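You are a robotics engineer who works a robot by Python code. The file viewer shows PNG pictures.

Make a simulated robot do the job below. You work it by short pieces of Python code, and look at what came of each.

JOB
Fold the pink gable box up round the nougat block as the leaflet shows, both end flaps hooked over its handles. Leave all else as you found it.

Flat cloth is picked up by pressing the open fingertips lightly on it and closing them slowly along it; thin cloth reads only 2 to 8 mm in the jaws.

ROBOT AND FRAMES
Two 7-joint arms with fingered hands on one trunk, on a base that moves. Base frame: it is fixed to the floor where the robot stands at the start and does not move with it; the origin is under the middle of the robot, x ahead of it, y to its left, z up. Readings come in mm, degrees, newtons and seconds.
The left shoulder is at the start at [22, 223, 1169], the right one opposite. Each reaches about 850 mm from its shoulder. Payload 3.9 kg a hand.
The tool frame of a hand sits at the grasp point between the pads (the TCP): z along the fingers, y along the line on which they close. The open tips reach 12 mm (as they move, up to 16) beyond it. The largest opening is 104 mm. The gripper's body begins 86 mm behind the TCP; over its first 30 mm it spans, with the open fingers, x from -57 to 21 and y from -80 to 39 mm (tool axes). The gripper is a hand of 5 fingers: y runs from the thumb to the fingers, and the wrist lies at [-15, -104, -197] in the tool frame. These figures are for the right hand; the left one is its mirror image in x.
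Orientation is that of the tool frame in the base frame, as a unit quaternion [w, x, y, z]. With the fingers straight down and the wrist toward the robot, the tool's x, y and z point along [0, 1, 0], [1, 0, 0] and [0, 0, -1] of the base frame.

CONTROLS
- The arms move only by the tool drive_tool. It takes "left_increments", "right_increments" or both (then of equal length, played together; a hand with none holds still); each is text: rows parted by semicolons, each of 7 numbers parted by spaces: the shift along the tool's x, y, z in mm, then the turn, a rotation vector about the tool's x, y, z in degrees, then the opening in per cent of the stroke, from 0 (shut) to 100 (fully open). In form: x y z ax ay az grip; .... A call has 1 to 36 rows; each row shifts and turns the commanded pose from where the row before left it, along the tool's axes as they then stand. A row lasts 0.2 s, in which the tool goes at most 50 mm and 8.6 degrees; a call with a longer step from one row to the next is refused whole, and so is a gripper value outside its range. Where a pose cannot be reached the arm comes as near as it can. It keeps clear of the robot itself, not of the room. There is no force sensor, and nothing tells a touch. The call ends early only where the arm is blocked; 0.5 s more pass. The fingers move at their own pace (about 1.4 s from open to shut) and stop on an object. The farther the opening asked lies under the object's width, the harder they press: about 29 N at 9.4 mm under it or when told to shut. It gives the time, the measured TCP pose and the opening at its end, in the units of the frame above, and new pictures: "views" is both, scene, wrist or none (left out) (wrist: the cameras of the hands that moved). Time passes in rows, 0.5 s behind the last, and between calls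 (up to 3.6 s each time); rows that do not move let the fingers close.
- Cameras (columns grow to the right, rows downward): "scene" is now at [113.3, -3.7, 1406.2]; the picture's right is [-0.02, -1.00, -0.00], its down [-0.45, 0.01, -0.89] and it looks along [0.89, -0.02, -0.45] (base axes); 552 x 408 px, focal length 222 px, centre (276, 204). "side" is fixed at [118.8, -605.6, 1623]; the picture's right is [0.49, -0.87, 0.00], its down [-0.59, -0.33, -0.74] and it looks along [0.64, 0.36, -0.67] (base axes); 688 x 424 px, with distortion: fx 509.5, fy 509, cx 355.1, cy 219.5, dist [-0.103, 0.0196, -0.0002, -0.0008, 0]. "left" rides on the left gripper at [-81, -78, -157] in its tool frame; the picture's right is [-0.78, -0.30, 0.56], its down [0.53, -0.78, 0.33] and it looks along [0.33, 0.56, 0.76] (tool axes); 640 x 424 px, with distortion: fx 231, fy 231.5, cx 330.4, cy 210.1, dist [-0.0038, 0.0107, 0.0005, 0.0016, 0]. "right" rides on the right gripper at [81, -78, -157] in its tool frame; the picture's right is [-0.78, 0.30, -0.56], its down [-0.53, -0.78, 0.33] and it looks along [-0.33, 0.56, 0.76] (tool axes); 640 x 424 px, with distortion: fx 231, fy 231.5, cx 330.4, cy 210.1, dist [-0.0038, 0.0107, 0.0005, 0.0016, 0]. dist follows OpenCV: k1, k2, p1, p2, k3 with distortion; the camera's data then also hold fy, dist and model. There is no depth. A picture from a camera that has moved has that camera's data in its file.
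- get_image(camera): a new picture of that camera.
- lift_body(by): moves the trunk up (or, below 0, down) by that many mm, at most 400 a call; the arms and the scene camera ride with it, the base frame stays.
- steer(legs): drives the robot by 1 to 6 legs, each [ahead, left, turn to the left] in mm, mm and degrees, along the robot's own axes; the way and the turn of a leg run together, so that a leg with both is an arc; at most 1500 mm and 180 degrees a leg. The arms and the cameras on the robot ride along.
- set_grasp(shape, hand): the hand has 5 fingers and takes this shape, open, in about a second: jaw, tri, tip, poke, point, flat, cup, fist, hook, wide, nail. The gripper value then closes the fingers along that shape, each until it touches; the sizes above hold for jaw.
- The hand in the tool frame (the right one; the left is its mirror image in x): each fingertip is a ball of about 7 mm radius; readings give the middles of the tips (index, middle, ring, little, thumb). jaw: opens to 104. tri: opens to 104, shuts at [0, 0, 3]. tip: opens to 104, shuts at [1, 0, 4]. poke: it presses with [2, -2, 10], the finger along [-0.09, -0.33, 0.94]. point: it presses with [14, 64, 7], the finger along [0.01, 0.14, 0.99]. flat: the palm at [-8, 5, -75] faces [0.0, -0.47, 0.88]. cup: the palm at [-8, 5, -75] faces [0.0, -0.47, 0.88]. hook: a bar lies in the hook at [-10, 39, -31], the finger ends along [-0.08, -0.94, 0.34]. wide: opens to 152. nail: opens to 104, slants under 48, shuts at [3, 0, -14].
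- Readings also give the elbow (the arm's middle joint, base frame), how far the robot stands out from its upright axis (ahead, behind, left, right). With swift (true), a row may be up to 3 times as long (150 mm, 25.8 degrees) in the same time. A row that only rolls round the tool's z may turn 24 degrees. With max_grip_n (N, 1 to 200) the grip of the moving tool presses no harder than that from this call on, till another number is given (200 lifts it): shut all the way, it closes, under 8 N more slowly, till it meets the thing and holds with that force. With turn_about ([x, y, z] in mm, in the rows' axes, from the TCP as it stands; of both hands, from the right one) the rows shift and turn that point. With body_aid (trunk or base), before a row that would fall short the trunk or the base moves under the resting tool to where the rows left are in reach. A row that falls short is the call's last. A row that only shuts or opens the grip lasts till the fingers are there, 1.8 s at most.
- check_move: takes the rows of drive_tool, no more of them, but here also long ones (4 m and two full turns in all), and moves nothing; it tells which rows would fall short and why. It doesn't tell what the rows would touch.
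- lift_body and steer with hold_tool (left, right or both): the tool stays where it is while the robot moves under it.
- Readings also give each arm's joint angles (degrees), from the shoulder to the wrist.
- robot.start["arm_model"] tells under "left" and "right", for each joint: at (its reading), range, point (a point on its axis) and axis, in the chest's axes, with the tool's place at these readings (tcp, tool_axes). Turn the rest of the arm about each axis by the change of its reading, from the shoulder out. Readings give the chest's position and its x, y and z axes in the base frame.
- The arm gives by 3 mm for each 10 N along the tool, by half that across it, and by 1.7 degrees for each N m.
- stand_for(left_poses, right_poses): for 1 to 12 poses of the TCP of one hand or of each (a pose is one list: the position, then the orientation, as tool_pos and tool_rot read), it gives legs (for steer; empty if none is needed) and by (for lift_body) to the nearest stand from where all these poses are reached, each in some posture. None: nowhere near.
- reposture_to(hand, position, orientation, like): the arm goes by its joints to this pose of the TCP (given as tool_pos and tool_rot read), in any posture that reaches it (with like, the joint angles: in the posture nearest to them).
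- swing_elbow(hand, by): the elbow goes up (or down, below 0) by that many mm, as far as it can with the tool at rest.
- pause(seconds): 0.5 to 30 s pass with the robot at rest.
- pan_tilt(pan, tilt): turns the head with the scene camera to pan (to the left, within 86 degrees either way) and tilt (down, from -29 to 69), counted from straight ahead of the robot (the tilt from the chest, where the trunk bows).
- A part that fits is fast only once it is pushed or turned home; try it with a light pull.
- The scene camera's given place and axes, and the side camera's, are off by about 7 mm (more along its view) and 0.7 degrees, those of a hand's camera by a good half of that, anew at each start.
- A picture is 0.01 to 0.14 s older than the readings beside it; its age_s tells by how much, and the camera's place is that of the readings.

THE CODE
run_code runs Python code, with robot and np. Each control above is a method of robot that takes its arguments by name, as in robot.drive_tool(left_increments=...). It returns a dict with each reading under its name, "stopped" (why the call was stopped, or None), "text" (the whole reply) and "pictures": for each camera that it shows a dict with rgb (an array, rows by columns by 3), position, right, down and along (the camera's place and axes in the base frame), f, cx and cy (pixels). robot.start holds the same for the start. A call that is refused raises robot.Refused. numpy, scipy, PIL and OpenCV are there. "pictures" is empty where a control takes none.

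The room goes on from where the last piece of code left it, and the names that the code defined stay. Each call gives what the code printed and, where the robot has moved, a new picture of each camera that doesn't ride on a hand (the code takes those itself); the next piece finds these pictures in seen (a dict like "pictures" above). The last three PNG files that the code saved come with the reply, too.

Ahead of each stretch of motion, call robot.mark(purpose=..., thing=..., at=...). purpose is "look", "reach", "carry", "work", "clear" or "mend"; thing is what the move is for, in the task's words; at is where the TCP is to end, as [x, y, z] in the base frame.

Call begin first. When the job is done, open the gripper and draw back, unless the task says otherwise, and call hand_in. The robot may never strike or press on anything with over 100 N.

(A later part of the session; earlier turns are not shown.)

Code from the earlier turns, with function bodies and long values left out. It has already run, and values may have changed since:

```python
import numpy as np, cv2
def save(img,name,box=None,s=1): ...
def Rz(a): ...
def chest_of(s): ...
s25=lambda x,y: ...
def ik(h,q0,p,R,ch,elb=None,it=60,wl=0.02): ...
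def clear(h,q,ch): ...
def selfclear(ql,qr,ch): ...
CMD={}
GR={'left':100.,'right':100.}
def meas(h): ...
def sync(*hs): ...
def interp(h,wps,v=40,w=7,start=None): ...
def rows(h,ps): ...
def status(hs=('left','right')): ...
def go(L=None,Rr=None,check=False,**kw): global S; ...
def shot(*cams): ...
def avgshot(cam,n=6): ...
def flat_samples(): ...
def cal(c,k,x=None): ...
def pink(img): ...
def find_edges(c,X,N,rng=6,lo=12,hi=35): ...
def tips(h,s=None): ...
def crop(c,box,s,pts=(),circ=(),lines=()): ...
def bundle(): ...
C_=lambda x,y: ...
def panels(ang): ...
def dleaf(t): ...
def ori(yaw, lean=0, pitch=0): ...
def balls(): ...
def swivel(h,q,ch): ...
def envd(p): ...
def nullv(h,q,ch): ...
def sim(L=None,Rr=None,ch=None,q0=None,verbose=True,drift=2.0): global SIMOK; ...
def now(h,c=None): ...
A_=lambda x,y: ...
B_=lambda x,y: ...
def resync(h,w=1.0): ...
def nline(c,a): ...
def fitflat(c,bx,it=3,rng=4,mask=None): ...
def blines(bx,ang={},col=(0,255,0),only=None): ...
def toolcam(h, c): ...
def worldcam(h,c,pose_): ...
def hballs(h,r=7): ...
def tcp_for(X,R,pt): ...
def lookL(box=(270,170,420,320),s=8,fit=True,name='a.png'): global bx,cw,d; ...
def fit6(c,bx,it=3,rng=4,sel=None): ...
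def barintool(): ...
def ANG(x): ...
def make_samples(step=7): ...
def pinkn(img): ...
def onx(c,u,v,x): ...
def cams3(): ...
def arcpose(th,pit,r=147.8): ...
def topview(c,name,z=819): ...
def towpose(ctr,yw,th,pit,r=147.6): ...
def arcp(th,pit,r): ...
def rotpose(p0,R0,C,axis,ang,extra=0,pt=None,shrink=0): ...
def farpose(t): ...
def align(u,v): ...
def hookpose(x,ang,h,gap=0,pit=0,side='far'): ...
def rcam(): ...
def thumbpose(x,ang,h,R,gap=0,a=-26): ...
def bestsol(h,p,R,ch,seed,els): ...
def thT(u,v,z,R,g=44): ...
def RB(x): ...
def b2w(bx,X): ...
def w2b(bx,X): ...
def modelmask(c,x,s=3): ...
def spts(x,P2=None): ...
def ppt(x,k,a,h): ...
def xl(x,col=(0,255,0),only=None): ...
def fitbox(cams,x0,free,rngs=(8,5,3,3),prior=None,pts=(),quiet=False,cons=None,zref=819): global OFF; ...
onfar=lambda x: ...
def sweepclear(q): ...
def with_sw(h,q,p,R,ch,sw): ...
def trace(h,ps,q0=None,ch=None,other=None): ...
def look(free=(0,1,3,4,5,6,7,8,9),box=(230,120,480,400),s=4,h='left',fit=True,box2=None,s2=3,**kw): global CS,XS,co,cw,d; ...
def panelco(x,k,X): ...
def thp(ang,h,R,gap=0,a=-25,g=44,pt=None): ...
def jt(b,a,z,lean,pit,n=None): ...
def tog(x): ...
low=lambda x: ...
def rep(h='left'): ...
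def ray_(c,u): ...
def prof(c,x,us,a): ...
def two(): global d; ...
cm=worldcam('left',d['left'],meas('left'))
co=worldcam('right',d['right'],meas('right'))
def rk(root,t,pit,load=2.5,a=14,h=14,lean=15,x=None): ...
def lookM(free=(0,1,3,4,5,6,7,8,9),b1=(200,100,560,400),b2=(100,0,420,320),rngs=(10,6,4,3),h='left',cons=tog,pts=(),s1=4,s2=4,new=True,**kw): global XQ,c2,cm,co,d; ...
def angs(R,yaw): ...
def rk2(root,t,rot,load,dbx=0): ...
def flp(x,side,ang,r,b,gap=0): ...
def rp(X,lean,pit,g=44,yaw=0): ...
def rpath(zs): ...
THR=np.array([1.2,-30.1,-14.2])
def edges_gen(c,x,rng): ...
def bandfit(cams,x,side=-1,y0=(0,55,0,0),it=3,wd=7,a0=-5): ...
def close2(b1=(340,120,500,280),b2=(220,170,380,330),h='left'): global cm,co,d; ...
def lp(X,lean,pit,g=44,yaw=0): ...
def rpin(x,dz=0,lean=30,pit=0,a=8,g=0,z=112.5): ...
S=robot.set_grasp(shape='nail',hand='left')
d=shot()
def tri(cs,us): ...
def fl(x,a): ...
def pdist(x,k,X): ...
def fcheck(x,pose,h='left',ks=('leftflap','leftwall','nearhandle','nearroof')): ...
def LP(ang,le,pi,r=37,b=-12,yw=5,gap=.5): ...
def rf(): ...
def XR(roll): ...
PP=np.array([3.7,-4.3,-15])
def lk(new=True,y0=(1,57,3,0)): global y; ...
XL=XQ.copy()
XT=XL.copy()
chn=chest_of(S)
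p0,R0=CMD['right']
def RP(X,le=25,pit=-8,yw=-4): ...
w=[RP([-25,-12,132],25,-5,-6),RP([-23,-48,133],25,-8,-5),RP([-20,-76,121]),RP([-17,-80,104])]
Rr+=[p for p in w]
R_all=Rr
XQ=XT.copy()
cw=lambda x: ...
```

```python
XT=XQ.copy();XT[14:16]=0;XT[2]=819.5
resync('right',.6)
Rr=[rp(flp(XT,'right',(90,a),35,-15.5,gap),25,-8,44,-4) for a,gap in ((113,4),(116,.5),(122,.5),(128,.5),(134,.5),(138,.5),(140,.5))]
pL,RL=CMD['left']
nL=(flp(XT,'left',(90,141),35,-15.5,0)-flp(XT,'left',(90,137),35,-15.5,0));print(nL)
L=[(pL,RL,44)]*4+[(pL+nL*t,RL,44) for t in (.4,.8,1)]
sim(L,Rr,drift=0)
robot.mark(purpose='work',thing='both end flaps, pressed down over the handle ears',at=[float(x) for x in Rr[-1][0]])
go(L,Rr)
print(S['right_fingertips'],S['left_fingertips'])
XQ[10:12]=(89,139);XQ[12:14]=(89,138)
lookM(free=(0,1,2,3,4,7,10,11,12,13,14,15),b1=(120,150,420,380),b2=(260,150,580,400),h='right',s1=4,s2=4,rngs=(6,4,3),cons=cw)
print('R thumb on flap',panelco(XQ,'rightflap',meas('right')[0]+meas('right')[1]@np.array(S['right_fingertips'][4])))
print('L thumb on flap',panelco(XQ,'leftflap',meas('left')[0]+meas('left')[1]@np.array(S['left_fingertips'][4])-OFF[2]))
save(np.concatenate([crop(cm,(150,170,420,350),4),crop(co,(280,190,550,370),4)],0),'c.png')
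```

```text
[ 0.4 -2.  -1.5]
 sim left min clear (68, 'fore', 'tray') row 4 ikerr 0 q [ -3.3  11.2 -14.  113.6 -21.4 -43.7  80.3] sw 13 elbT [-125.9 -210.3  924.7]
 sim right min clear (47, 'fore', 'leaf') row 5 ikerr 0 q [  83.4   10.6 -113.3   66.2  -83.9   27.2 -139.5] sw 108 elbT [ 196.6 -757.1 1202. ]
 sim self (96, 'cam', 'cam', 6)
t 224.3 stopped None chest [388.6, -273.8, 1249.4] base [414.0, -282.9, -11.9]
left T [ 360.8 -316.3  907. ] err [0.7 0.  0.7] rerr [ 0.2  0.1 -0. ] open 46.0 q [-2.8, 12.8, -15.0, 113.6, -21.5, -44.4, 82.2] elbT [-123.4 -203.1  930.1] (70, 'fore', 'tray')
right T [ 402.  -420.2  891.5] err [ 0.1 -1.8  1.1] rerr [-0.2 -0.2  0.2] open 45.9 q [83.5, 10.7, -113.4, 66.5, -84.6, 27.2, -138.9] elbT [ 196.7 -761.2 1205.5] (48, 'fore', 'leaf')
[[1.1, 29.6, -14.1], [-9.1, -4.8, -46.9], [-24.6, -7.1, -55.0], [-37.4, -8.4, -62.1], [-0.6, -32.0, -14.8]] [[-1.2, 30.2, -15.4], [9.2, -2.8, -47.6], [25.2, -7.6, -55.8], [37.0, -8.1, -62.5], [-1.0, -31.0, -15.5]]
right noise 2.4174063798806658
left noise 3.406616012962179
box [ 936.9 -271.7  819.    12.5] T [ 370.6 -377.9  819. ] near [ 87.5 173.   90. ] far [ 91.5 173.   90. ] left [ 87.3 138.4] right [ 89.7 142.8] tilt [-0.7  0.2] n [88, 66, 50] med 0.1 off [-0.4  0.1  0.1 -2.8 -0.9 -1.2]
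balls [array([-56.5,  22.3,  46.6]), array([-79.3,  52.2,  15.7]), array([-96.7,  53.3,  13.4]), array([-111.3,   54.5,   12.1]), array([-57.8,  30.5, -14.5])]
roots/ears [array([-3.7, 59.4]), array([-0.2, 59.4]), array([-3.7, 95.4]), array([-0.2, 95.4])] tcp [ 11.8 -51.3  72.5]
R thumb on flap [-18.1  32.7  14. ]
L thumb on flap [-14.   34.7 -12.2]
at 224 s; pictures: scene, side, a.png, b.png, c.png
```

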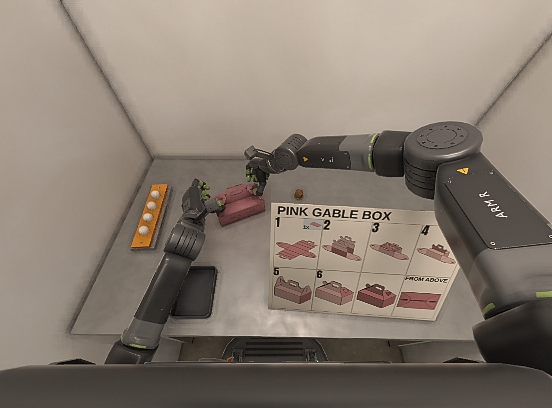

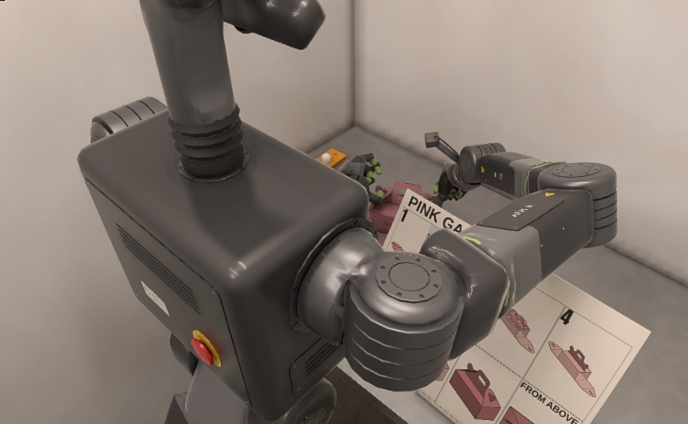

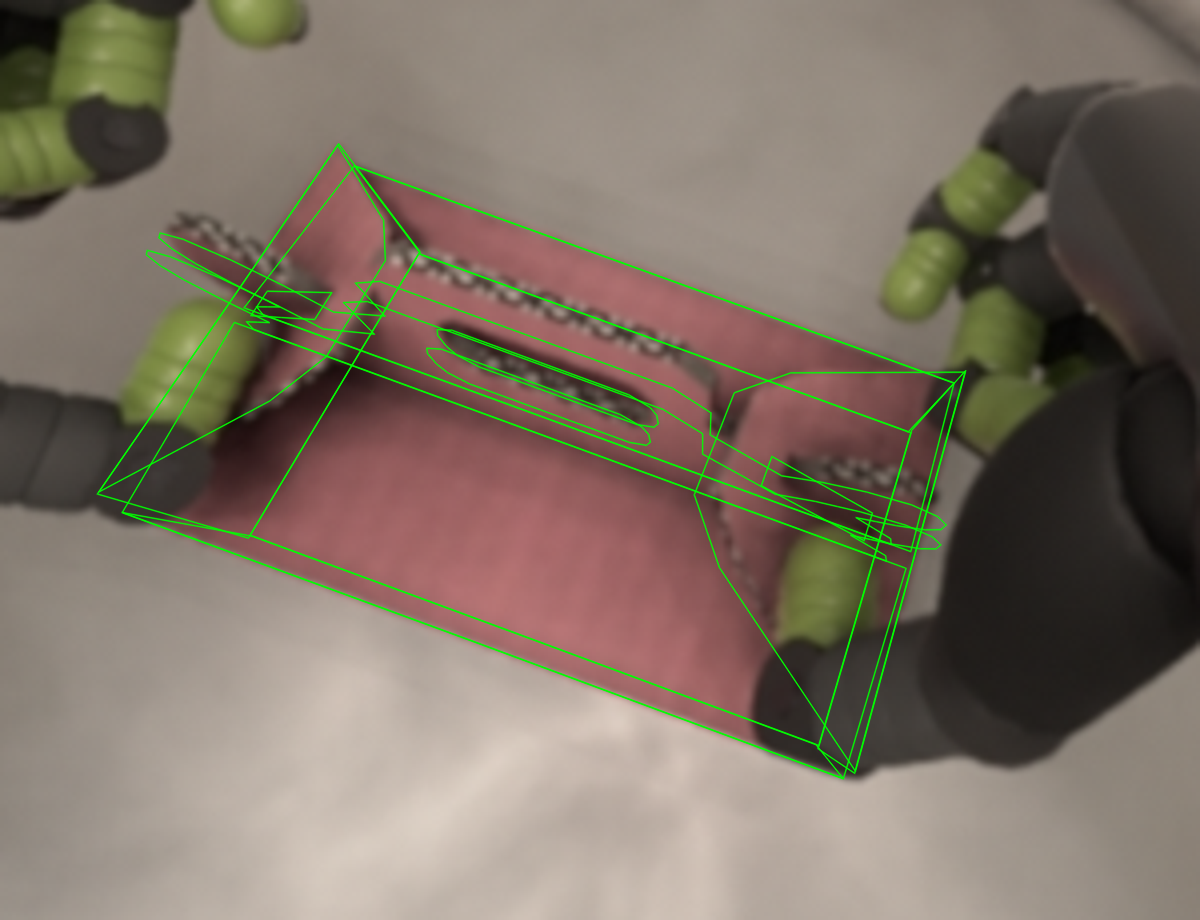

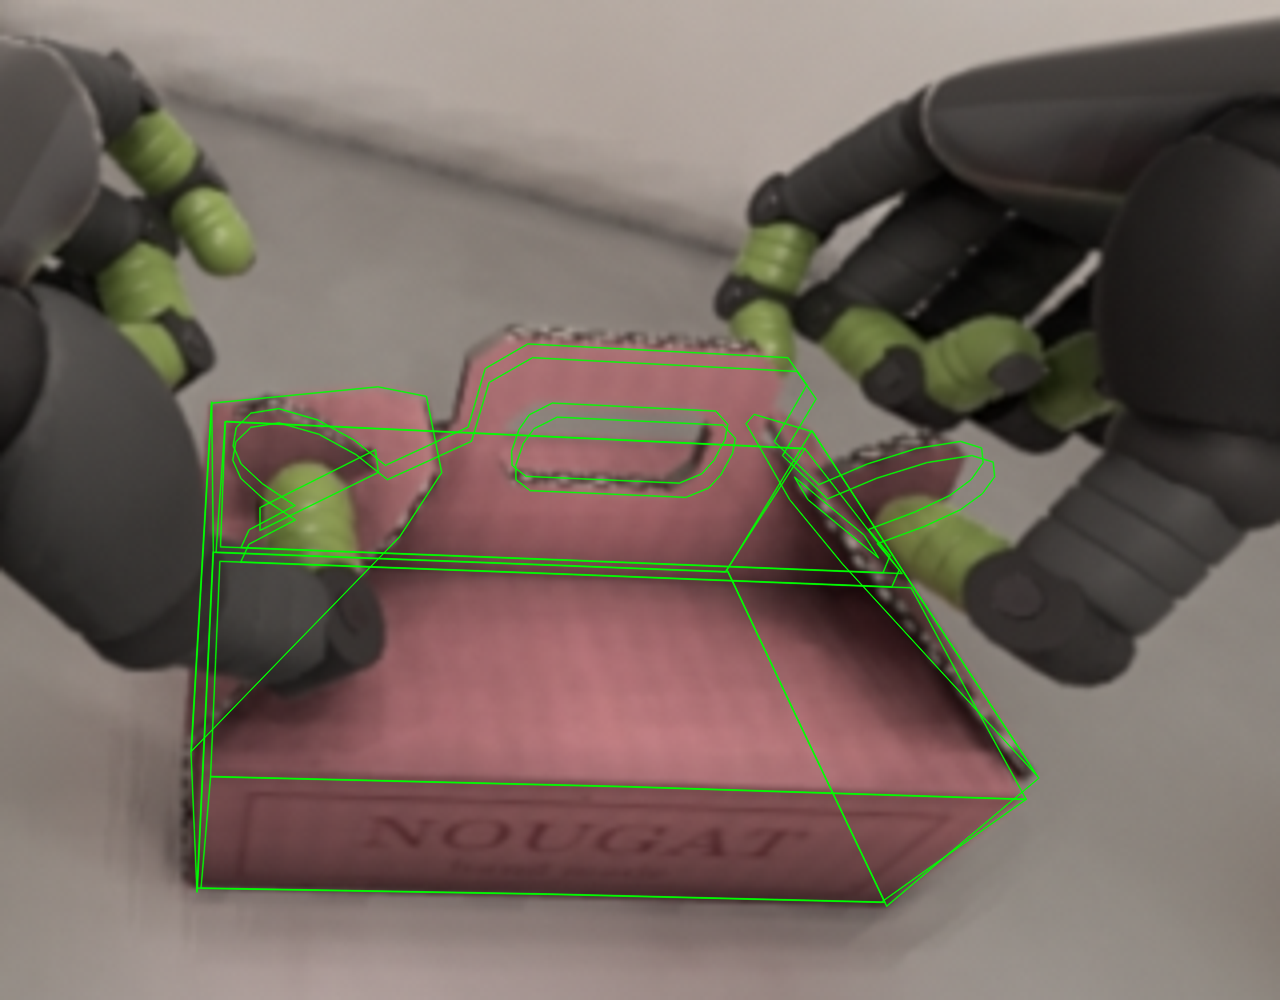

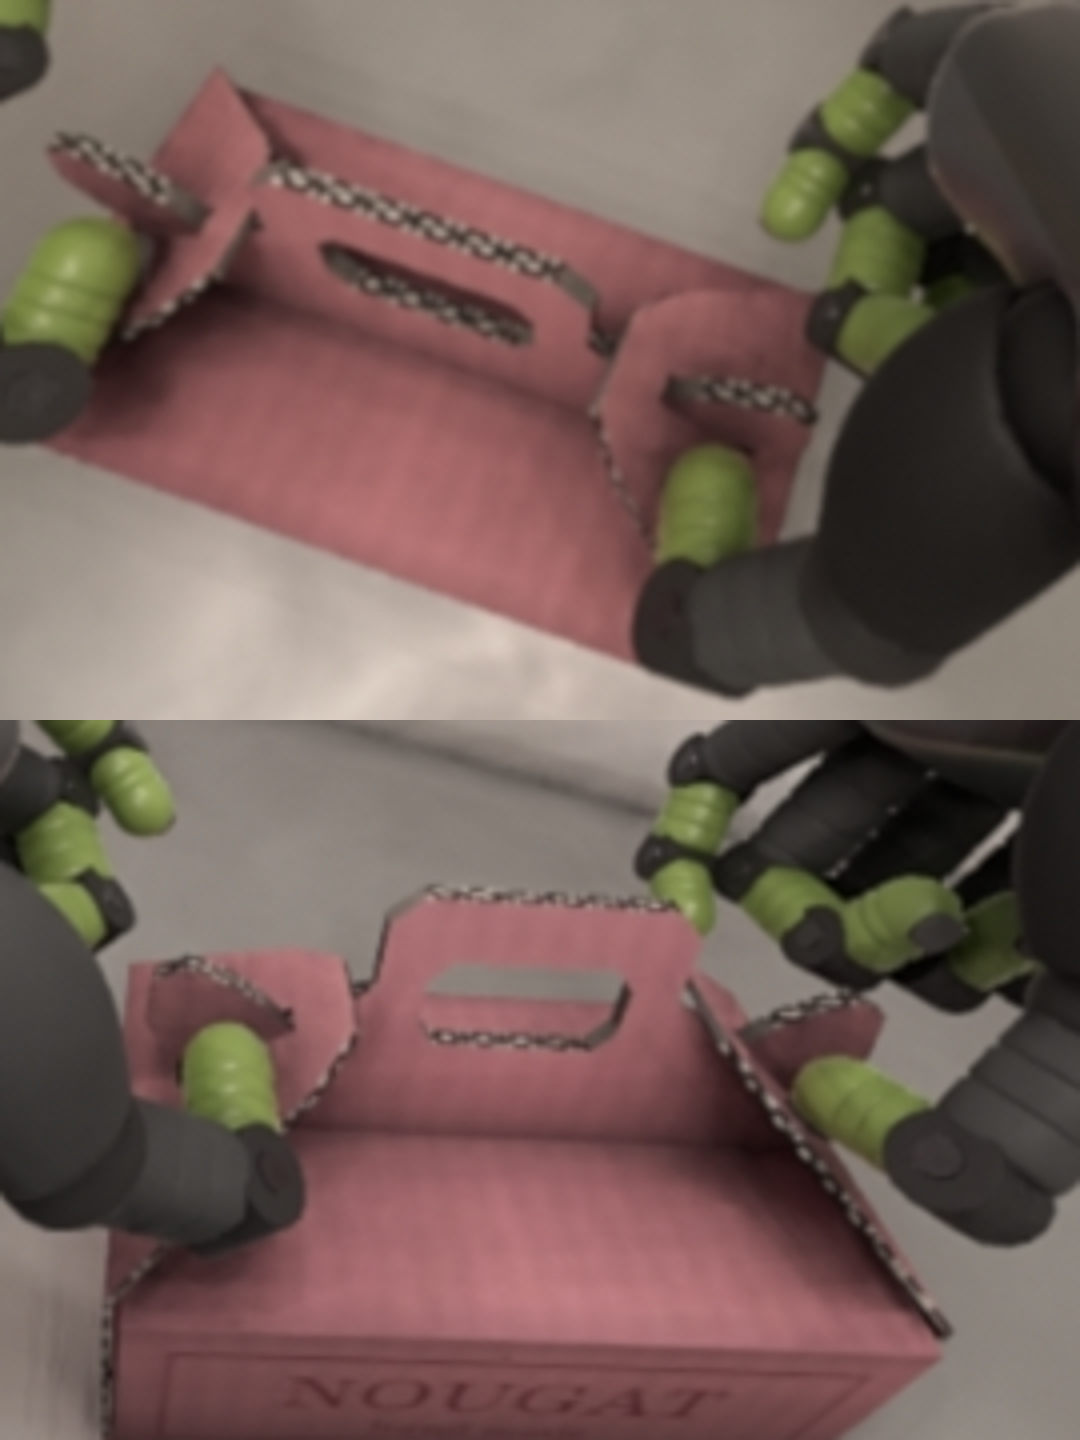

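```python
XT=XQ.copy();XT[14:16]=0
pL,RL=CMD['left'];pR,RR=CMD['right'];B=Rz(XT[3])
off=[(0,1.5,1.5),(0,3.7,3.2),(0,6.5,5),(0,10,7),(-1,15,10),(-3,24,20),(-6,34,38)]
L=[(pL+B@np.array(o),RL,44) for o in off]
Rr=[(pR+B@(np.array(o)*[1,-1,1]),RR,44) for o in off]
sim(L,Rr,drift=0)
robot.mark(purpose='clear',thing='end flaps of the gable box, thumbs eased off',at=[float(x) for x in Rr[-1][0]])
go(L,Rr)
XQ[10:12]=(88,128);XQ[12:14]=(88,128)
lookM(free=(0,1,2,3,4,7,10,11,12,13,14,15),b1=(120,150,420,380),b2=(280,170,600,420),h='right',s1=4,s2=4,rngs=(10,6,4,3),cons=cw)
save(np.concatenate([crop(cm,(130,180,400,360),4),crop(co,(320,200,590,400),4)],0),'c.png')
D1=d
```

```text
sim left min clear (70, 'fore', 'tray') row 0 ikerr 0 q [ -4.7  18.6 -12.3 122.2 -14.9 -49.7  80.6] sw 22 elbT [-133.5 -169.4  937. ]
 sim right min clear (47, 'fore', 'leaf') row 0 ikerr 0 q [  86.6   16.3 -110.8   70.2  -81.    30.8 -143.4] sw 107 elbT [ 192.4 -789.4 1222.9]
 sim self (99, 'cam', 'cam', 0)
t 226.3 stopped None chest [388.6, -273.5, 1249.4] base [414.0, -282.9, -11.9]
left T [ 341.8 -285.   945.1] err [1.8 2.7 0.8] rerr [0.1 0.1 0.1] open 46.2 q [-4.7, 18.6, -11.7, 122.4, -14.2, -49.8, 79.9] elbT [-131.2 -172.7  938.7] (97, 'fore', 'tray')
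right T [ 411.2 -452.3  928.4] err [ 1.  -0.6  0. ] rerr [-0.3 -0.2 -0.2] open 46.3 q [86.8, 16.3, -110.8, 70.7, -81.9, 30.9, -142.5] elbT [ 192.7 -790.8 1223.3] (71, 'fore', 'leaf')
right noise 2.2926076320572735
left noise 2.4795120200780594
box [ 939.2 -271.9  816.5   12.1] T [ 372.9 -377.6  816.5] near [ 86.6 173.   90. ] far [ 92.3 173.   90. ] left [ 89.3 118.7] right [ 89.9 121.1] tilt [-1.9 -0.5] n [131, 116, 41] med 0.21 off [-5.   0.6  5.7 -4.4  1.7  3.6]
balls [array([-90.1,  60.1,  44. ]), array([-113.2,   90.4,   13.8]), array([-130.6,   91.4,   11.5]), array([-145.2,   92.5,   10.3]), array([-90.1,  70.9, -16. ])]
roots/ears [array([-4.5, 59.3]), array([-0.9, 59.4]), array([-4.5, 95.3]), array([-0.9, 95.4])] tcp [  8.2 -84.8 111. ]
at 226 s; pictures: scene, side, a.png, b.png, c.png
```

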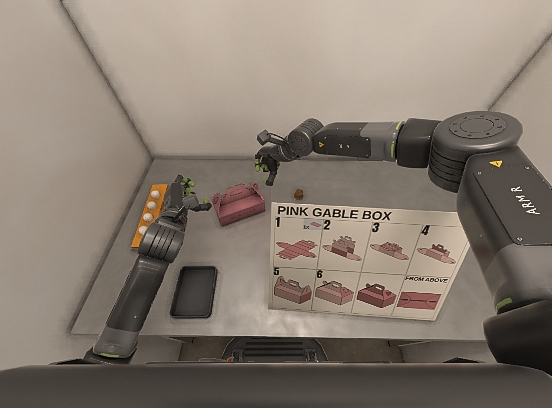

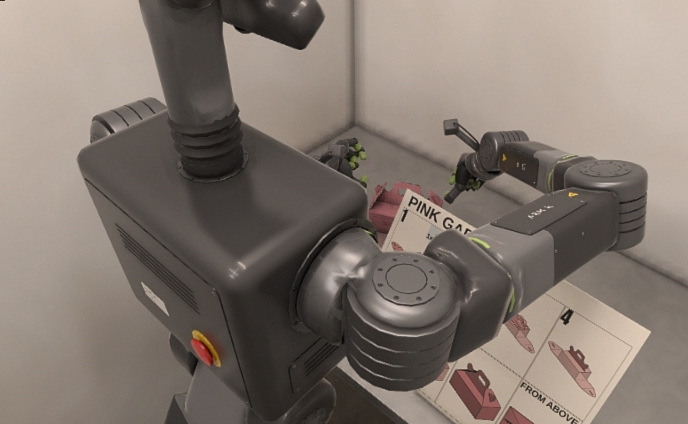

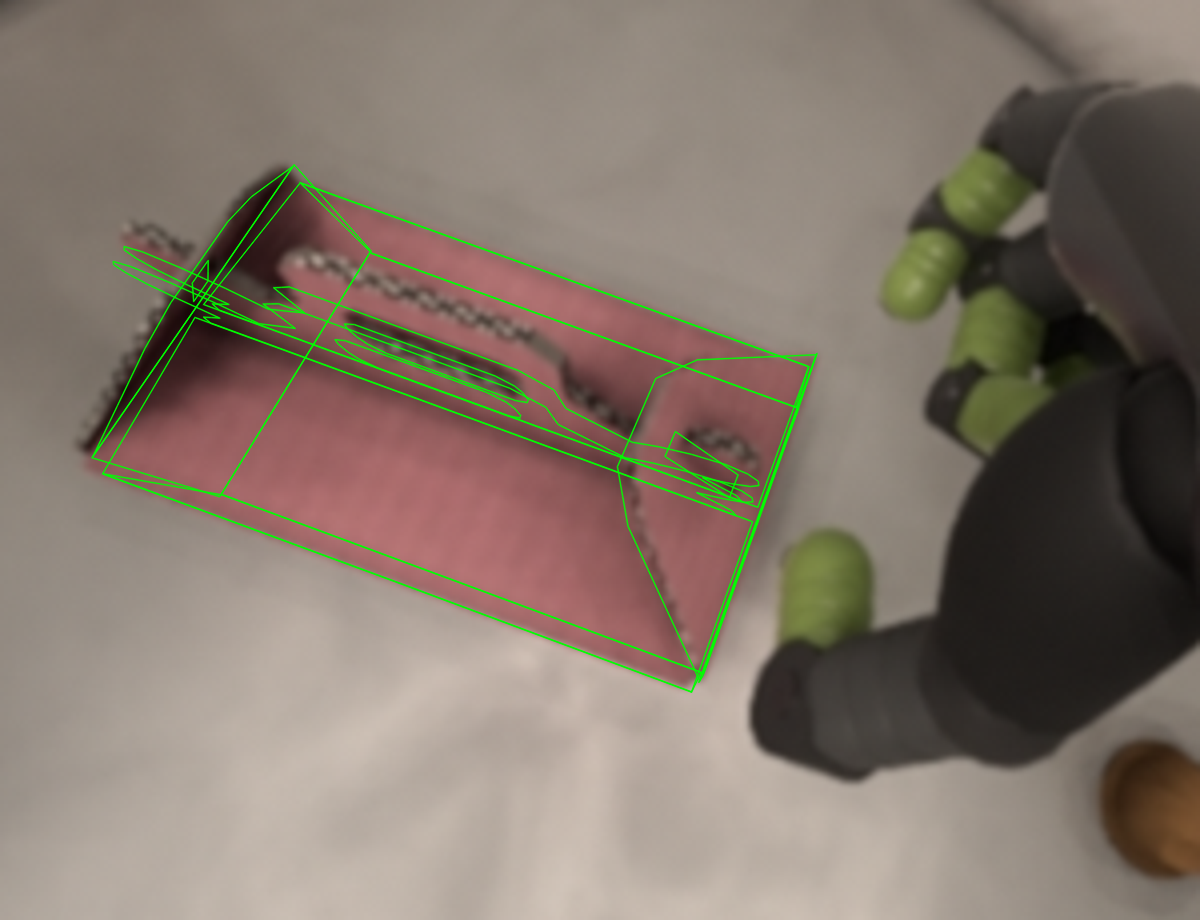

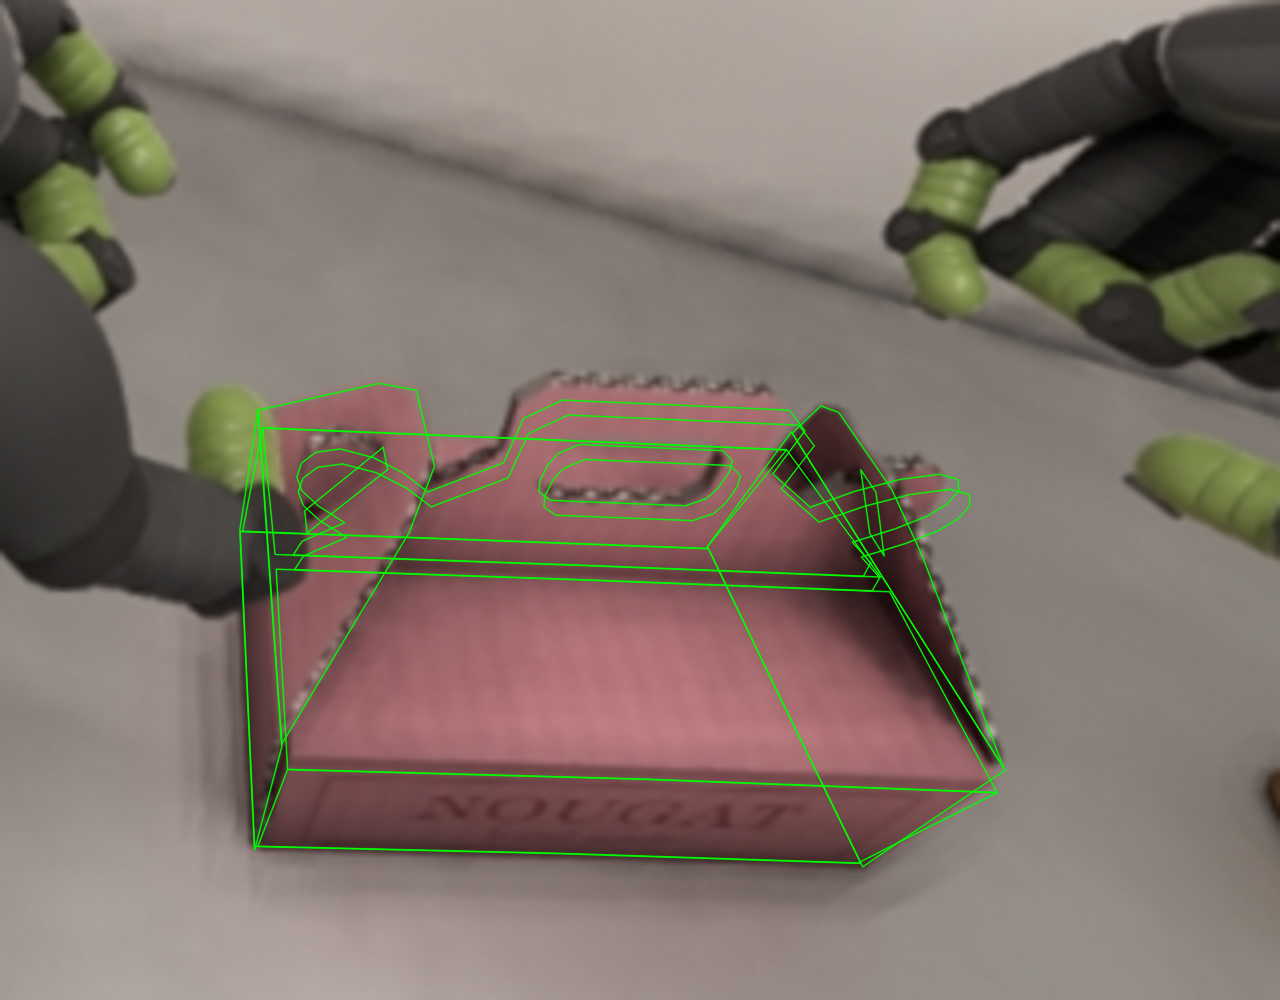

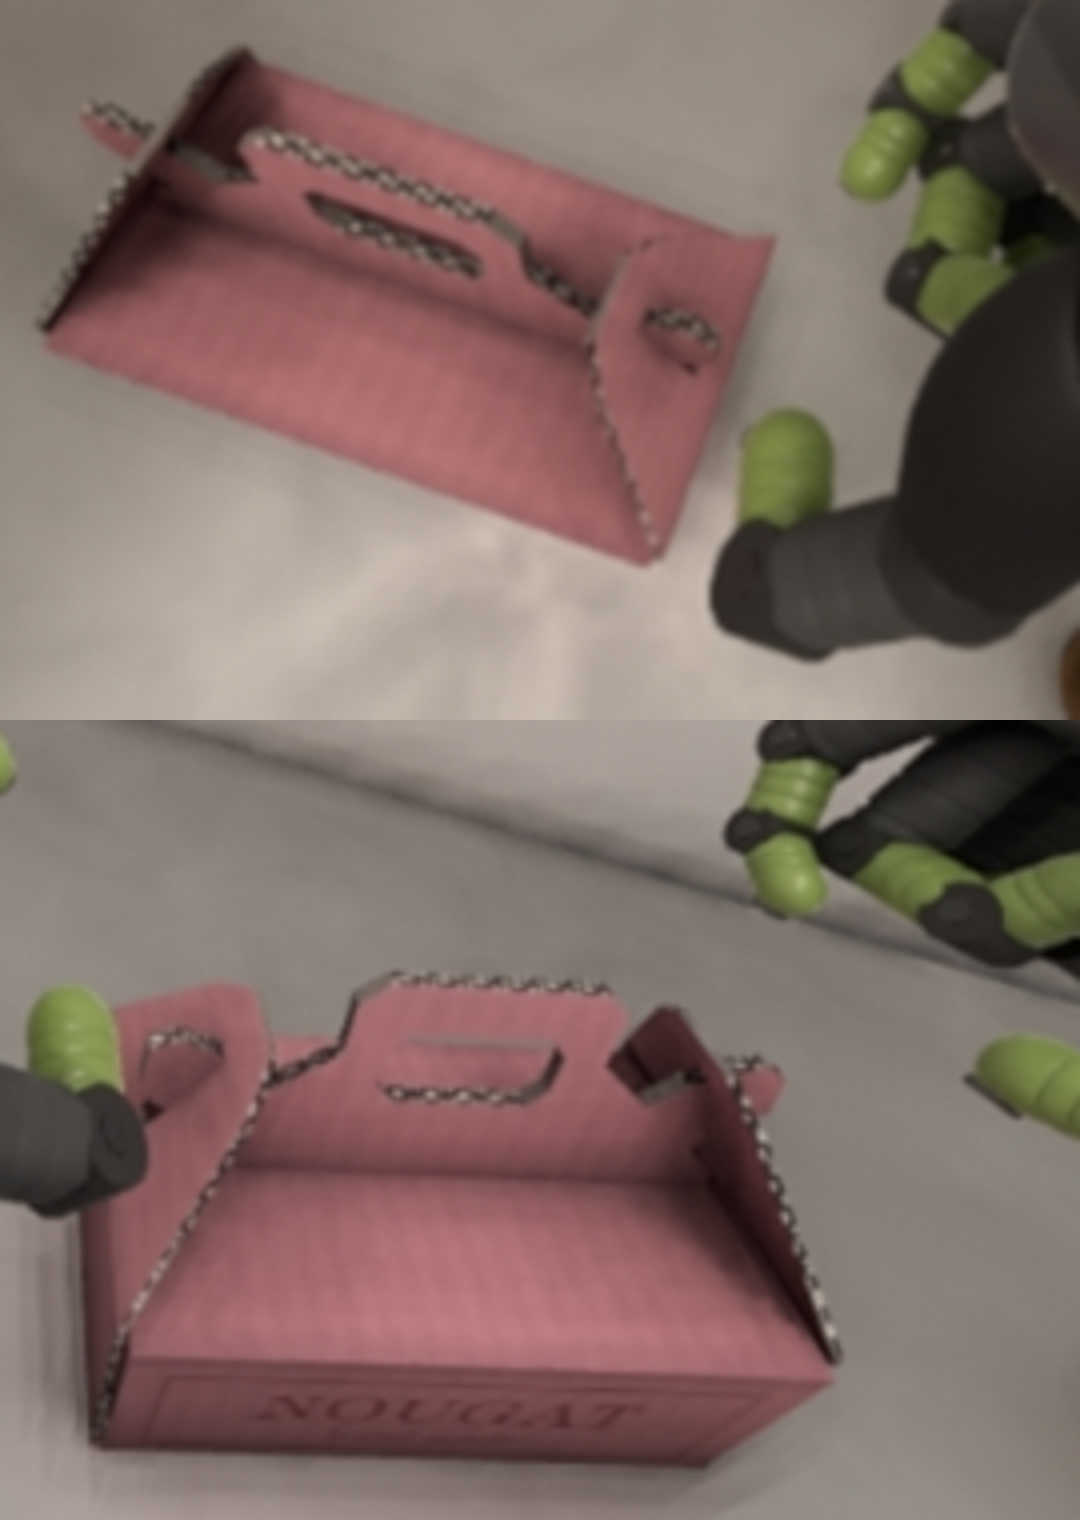

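```python
SKIP=set()
def fitall(new):
    global XQ
    XQ[6]=93;XQ[9]=89;XQ[5]=172;XQ[8]=172;XQ[2]=819;XQ[14:16]=0;XQ[4]=89;XQ[7]=90
    lookM(free=(0,1,2,3,4,5,6,7,8,9,10,11,12,13),b1=(320,230,560,410),b2=(120,170,360,350),h='left',s1=5,s2=5,rngs=(6,4,3,3),new=new)
fitall(True);D1=d;c1=(cm,co);XA=XQ.copy()
S=robot.pause(seconds=6)
fitall(True);D2=d
def df(a,b,bx,s):
    return np.concatenate([crop(a,bx,s),crop(b,bx,s)],1)
save(np.concatenate([df(c1[0],cm,(330,240,550,400),4),df(c1[1],co,(130,180,350,340),4)],0),'c.png')
print(S['t'])
```

```text
left noise 1.3666691537900058
right noise 4.846074050375903
box [ 934.8 -270.2  818.1   12.2] T [ 368.2 -376.9  818.1] near [ 85.6 173.   94.5] far [ 91.5 173.3  88.9] left [ 88.8 119.4] right [ 88.3 121.5] tilt [0. 0.] n [54, 136, 111] med 0.15 off [-0.2 -0.4  1.3  3.3 -0.2 -5.4]
balls [array([112.7,  90.4,  32.9]), array([130. ,  91.3, -11.1]), array([145.1,  83.6, -18.7]), array([157.6,  79.4, -22. ]), array([ 94. ,  68.1, -20.9])]
roots/ears [array([-5.4, 59.3]), array([-0.2, 59.2]), array([-2.6, 95.2]), array([ 0.5, 95.2])] tcp [ 13.7  94.7 127. ]
left noise 4.351944664942233
right noise 4.698012090351359
box [ 933.8 -270.2  819.    12.4] T [ 367.3 -377.1  819. ] near [ 86.  173.7  94.4] far [ 91.3 173.9  88.7] left [ 89.2 119.4] right [ 87.8 122.2] tilt [0. 0.] n [49, 130, 110] med 0.16 off [ 0.7 -0.2  0.4  2.8  1.6 -5.4]
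balls [array([112.2,  89.8,  34. ]), array([129.5,  90.9,  -9.9]), array([144.7,  83.2, -17.5]), array([157.2,  79. , -20.7]), array([ 93.6,  67.7, -19.9])]
roots/ears [array([-5. , 58.8]), array([-0.1, 58.8]), array([-2.3, 94.7]), array([ 0.7, 94.8])] tcp [ 14.9  94.2 126. ]
232.3
at 232 s; pictures: scene, side, a.png, b.png, c.png
```

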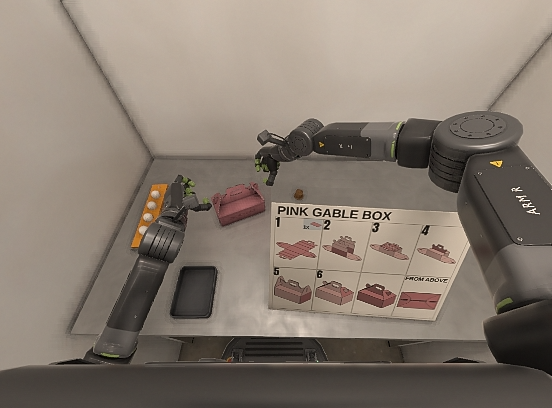

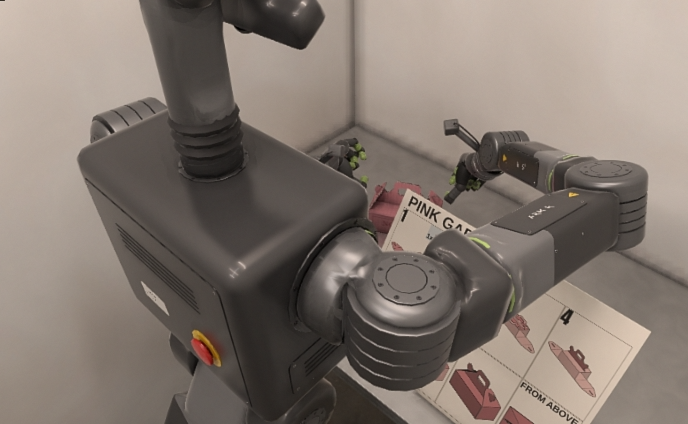

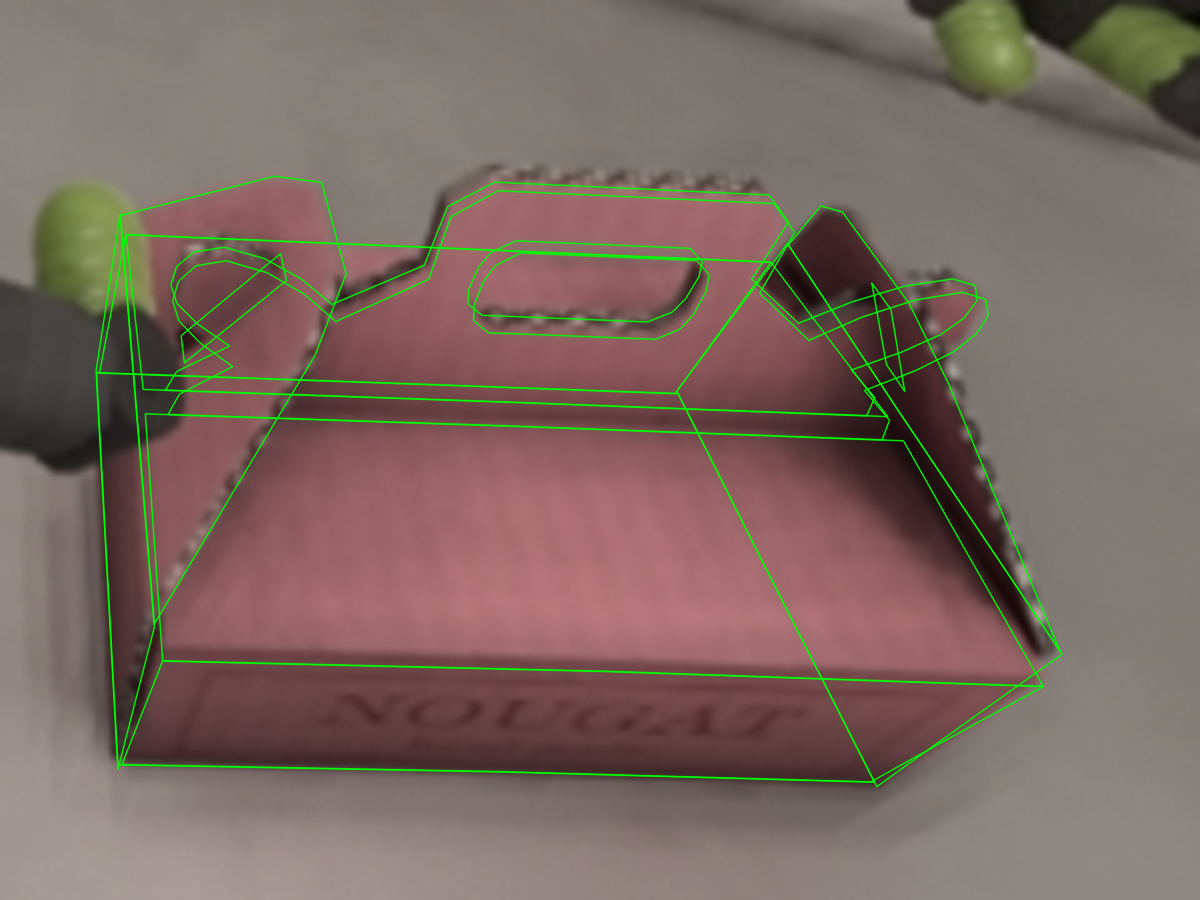

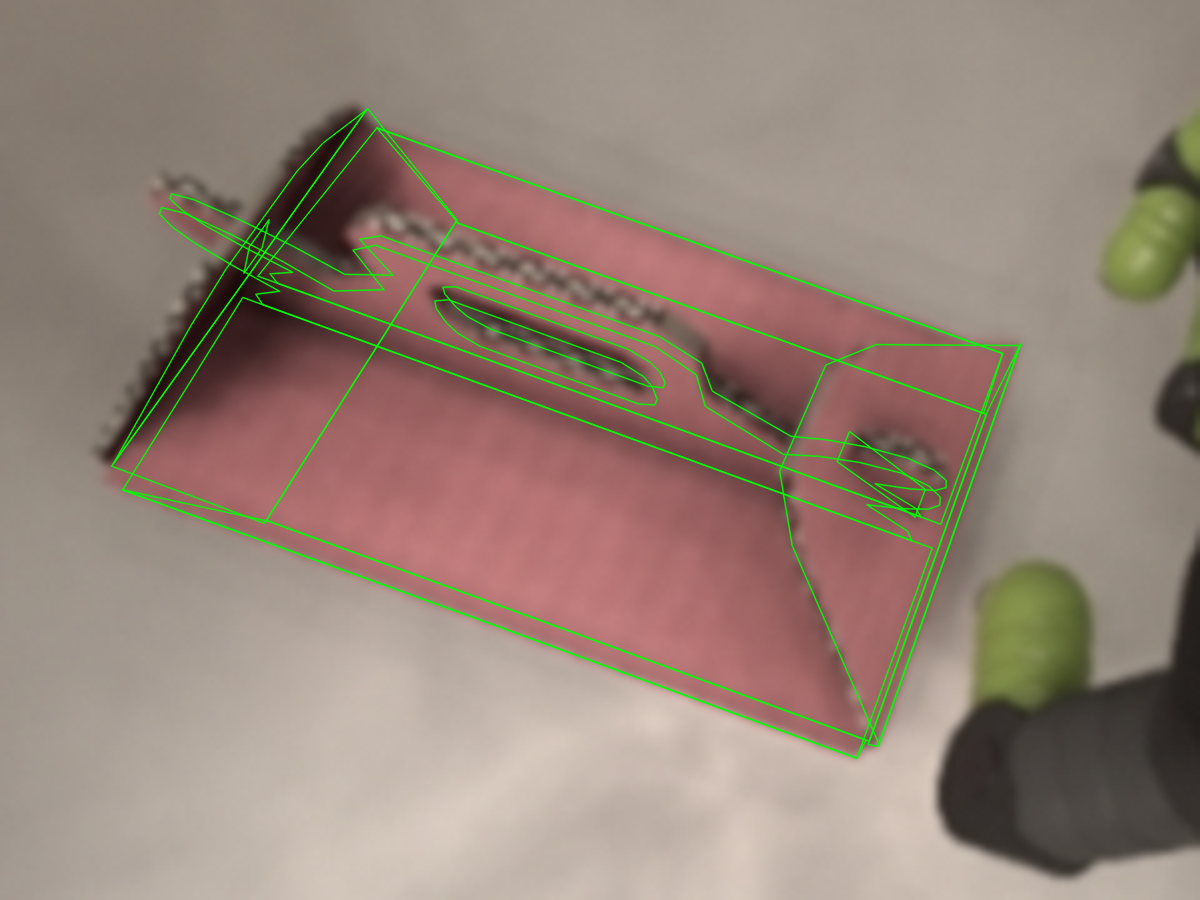

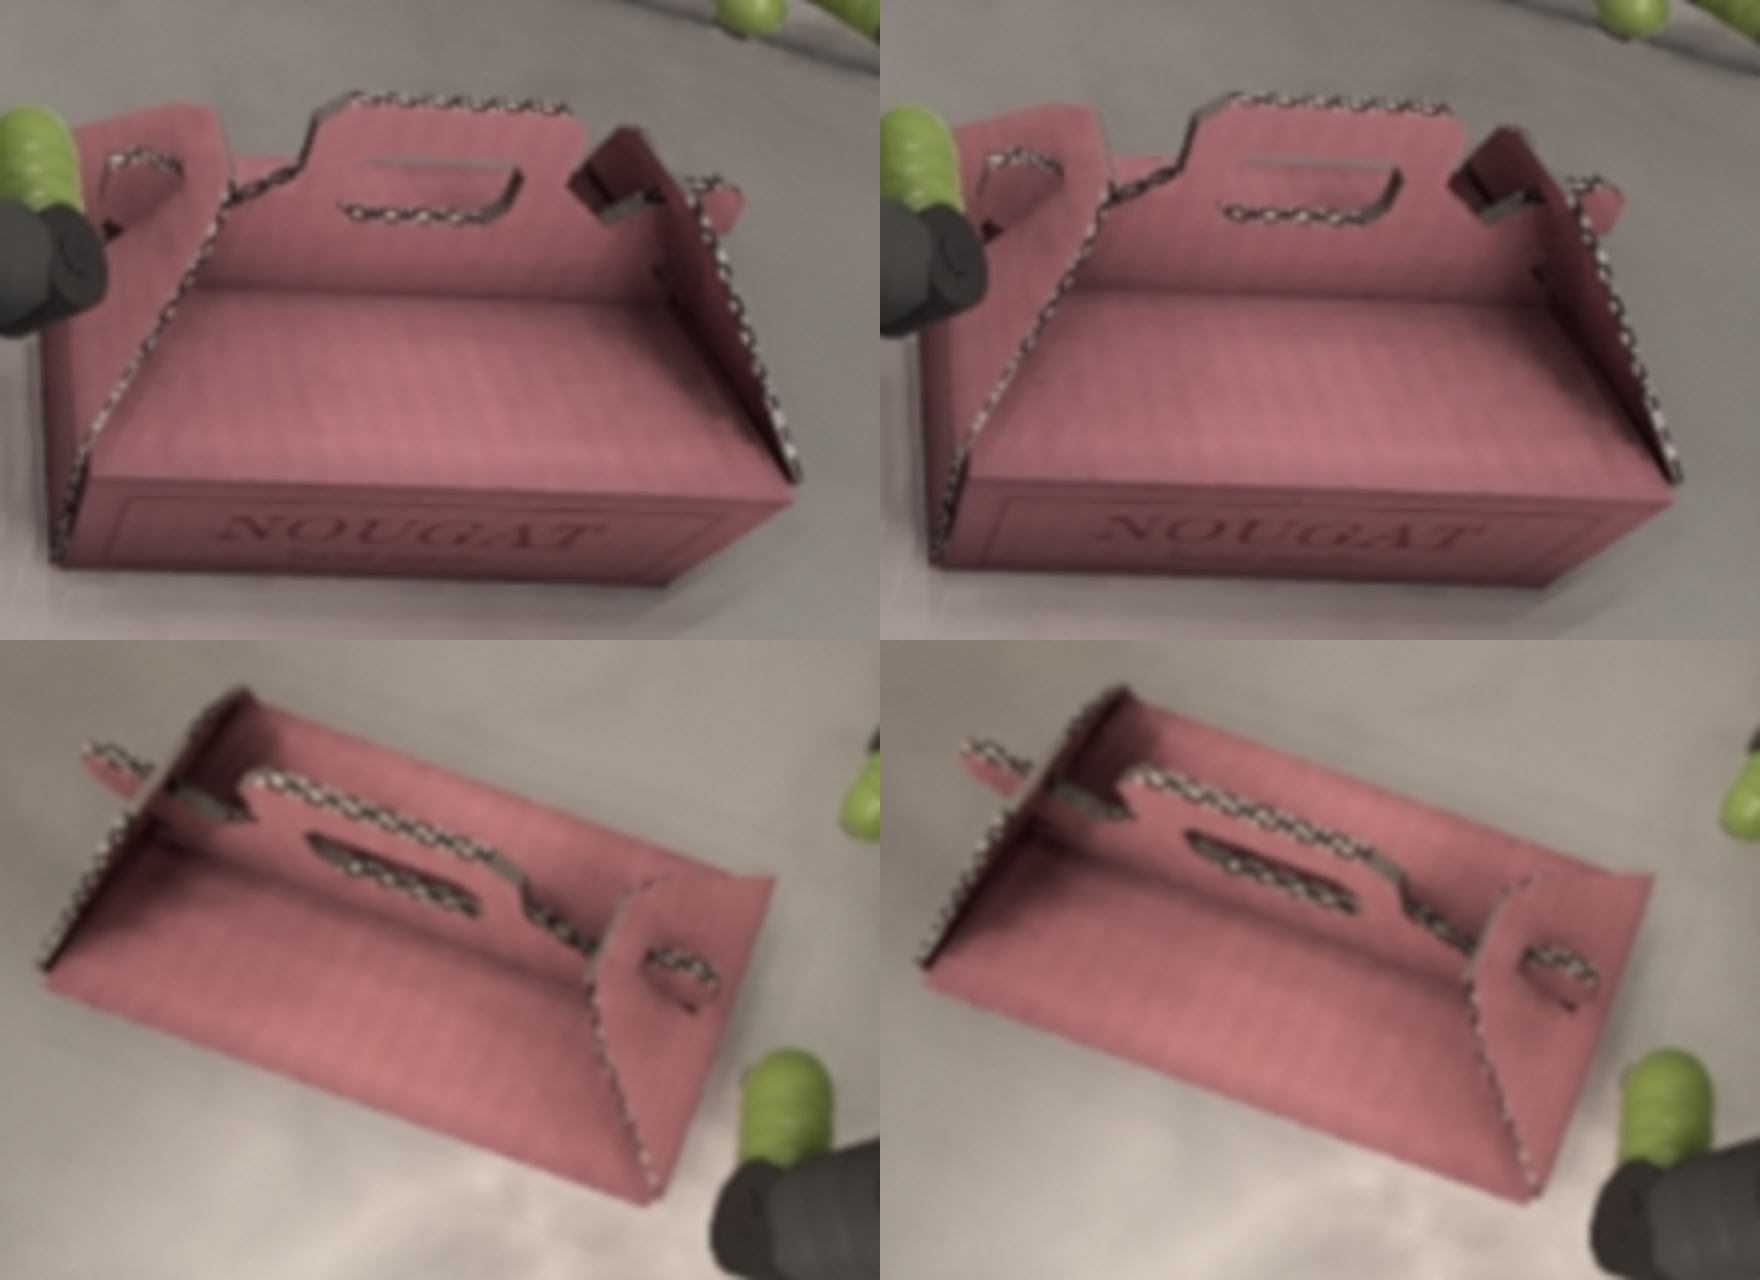

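```python
B=Rz(XT[3])
dF=np.array([0,-.73,.68]);nF=np.array([0,-.64,-.77]);M=np.array([1,-1,1.])
bL=np.array([-.5,0,0])+4*dF;bR=np.array([2.5,0,0])+5*dF
offs=[np.array(o,float) for o in [(-3,24,20),(-1,15,10),(0,9,6.5),(0,4.5,3.5),(0,0,0)]]+[nF*t for t in (3,5.5,7.5,7.5)]
L=[(pL+B@(o+bL),RL,44) for o in offs]
Rr=[(pR+B@((o+bR)*M),RR,44) for o in offs]
sim(L,Rr,drift=0)
robot.mark(purpose='work',thing='both end flaps, pressed home onto the handles',at=[float(x) for x in Rr[-1][0]])
go(L,Rr)
print(S['right_fingertips'],S['left_fingertips'])
XQ[10:12]=(89,140);XQ[12:14]=(89,140);XQ[5]=177;XQ[8]=177
lookM(free=(0,1,2,3,4,5,6,7,8,9,10,11,12,13),b1=(280,190,560,390),b2=(140,170,420,370),h='left',s1=4,s2=4,rngs=(6,4,3,3))
print('L thumb on flap',panelco(XQ,'leftflap',meas('left')[0]+meas('left')[1]@np.array(S['left_fingertips'][4])))
print('R thumb on flap',panelco(XQ,'rightflap',meas('right')[0]+meas('right')[1]@np.array(S['right_fingertips'][4])-OFF[2]))
save(np.concatenate([crop(co,(150,170,420,350),4),crop(cm,(280,190,550,370),4)],0),'c.png')
```

```text
sim left min clear (66, 'fore', 'tray') row 7 ikerr 0 q [ -2.6  10.9 -15.2 112.1 -23.2 -43.4  82. ] sw 13 elbT [-122.8 -213.   926. ]
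 sim right min clear (44, 'fore', 'leaf') row 7 ikerr 0 q [  82.5    9.2 -112.8   64.7  -84.7   27.4 -139. ] sw 107 elbT [ 196.  -749.3 1198.7]
 sim self (85, 'cam', 'cam', 7)
t 234.5 stopped None chest [387.4, -273.6, 1249.5] base [413.9, -282.9, -11.9]
left T [ 362.2 -323.5  906.6] err [-0.7  0.4  3.3] rerr [-0.   0.2 -0.3] open 45.5 q [-2.4, 11.7, -15.2, 112.9, -21.8, -44.3, 81.6] elbT [-119.3 -209.7  930.1] (69, 'fore', 'tray')
right T [ 401.8 -413.5  891.7] err [ 0.7 -4.   3.7] rerr [-0.1 -0.3  0.1] open 45.8 q [82.8, 9.6, -112.5, 65.2, -85.1, 27.9, -139.0] elbT [ 196.2 -753.6 1200.6] (46, 'fore', 'leaf')
[[1.1, 29.6, -14.1], [-9.1, -4.8, -46.9], [-24.6, -7.1, -55.0], [-37.4, -8.4, -62.1], [0.6, -30.0, -14.8]] [[-1.2, 30.2, -15.4], [9.2, -2.8, -47.6], [25.2, -7.6, -55.8], [37.0, -8.1, -62.5], [-1.3, -28.8, -15.3]]
left noise 4.168718202263051
right noise 2.355190854373284
box [ 933.1 -271.6  818.9   12.3] T [ 366.8 -378.6  818.9] near [ 86.5 183.2  98.5] far [ 93.4 185.   82.7] left [ 89.3 145. ] right [ 89.1 145.4] tilt [0. 0.] n [76, 73, 89] med 0.16 off [ 2.1  0.5 -0.1  3.5  0.6  2.1]
balls [array([70. , 61.1, 35.2]), array([87.6, 59.1, -8.6]), array([102.8,  50.8, -15.6]), array([115.3,  46.4, -18.4]), array([ 52. ,  36.3, -15.2])]
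roots/ears [array([-4.4, 52.2]), array([-2.1, 50.9]), array([ 0.9, 87.8]), array([ 2.5, 86.7])] tcp [18.5 52.1 87.7]
L thumb on flap [-14.   37.6 -12.1]
R thumb on flap [-14.3  36.6  10.1]
at 235 s; pictures: scene, side, a.png, b.png, c.png
```

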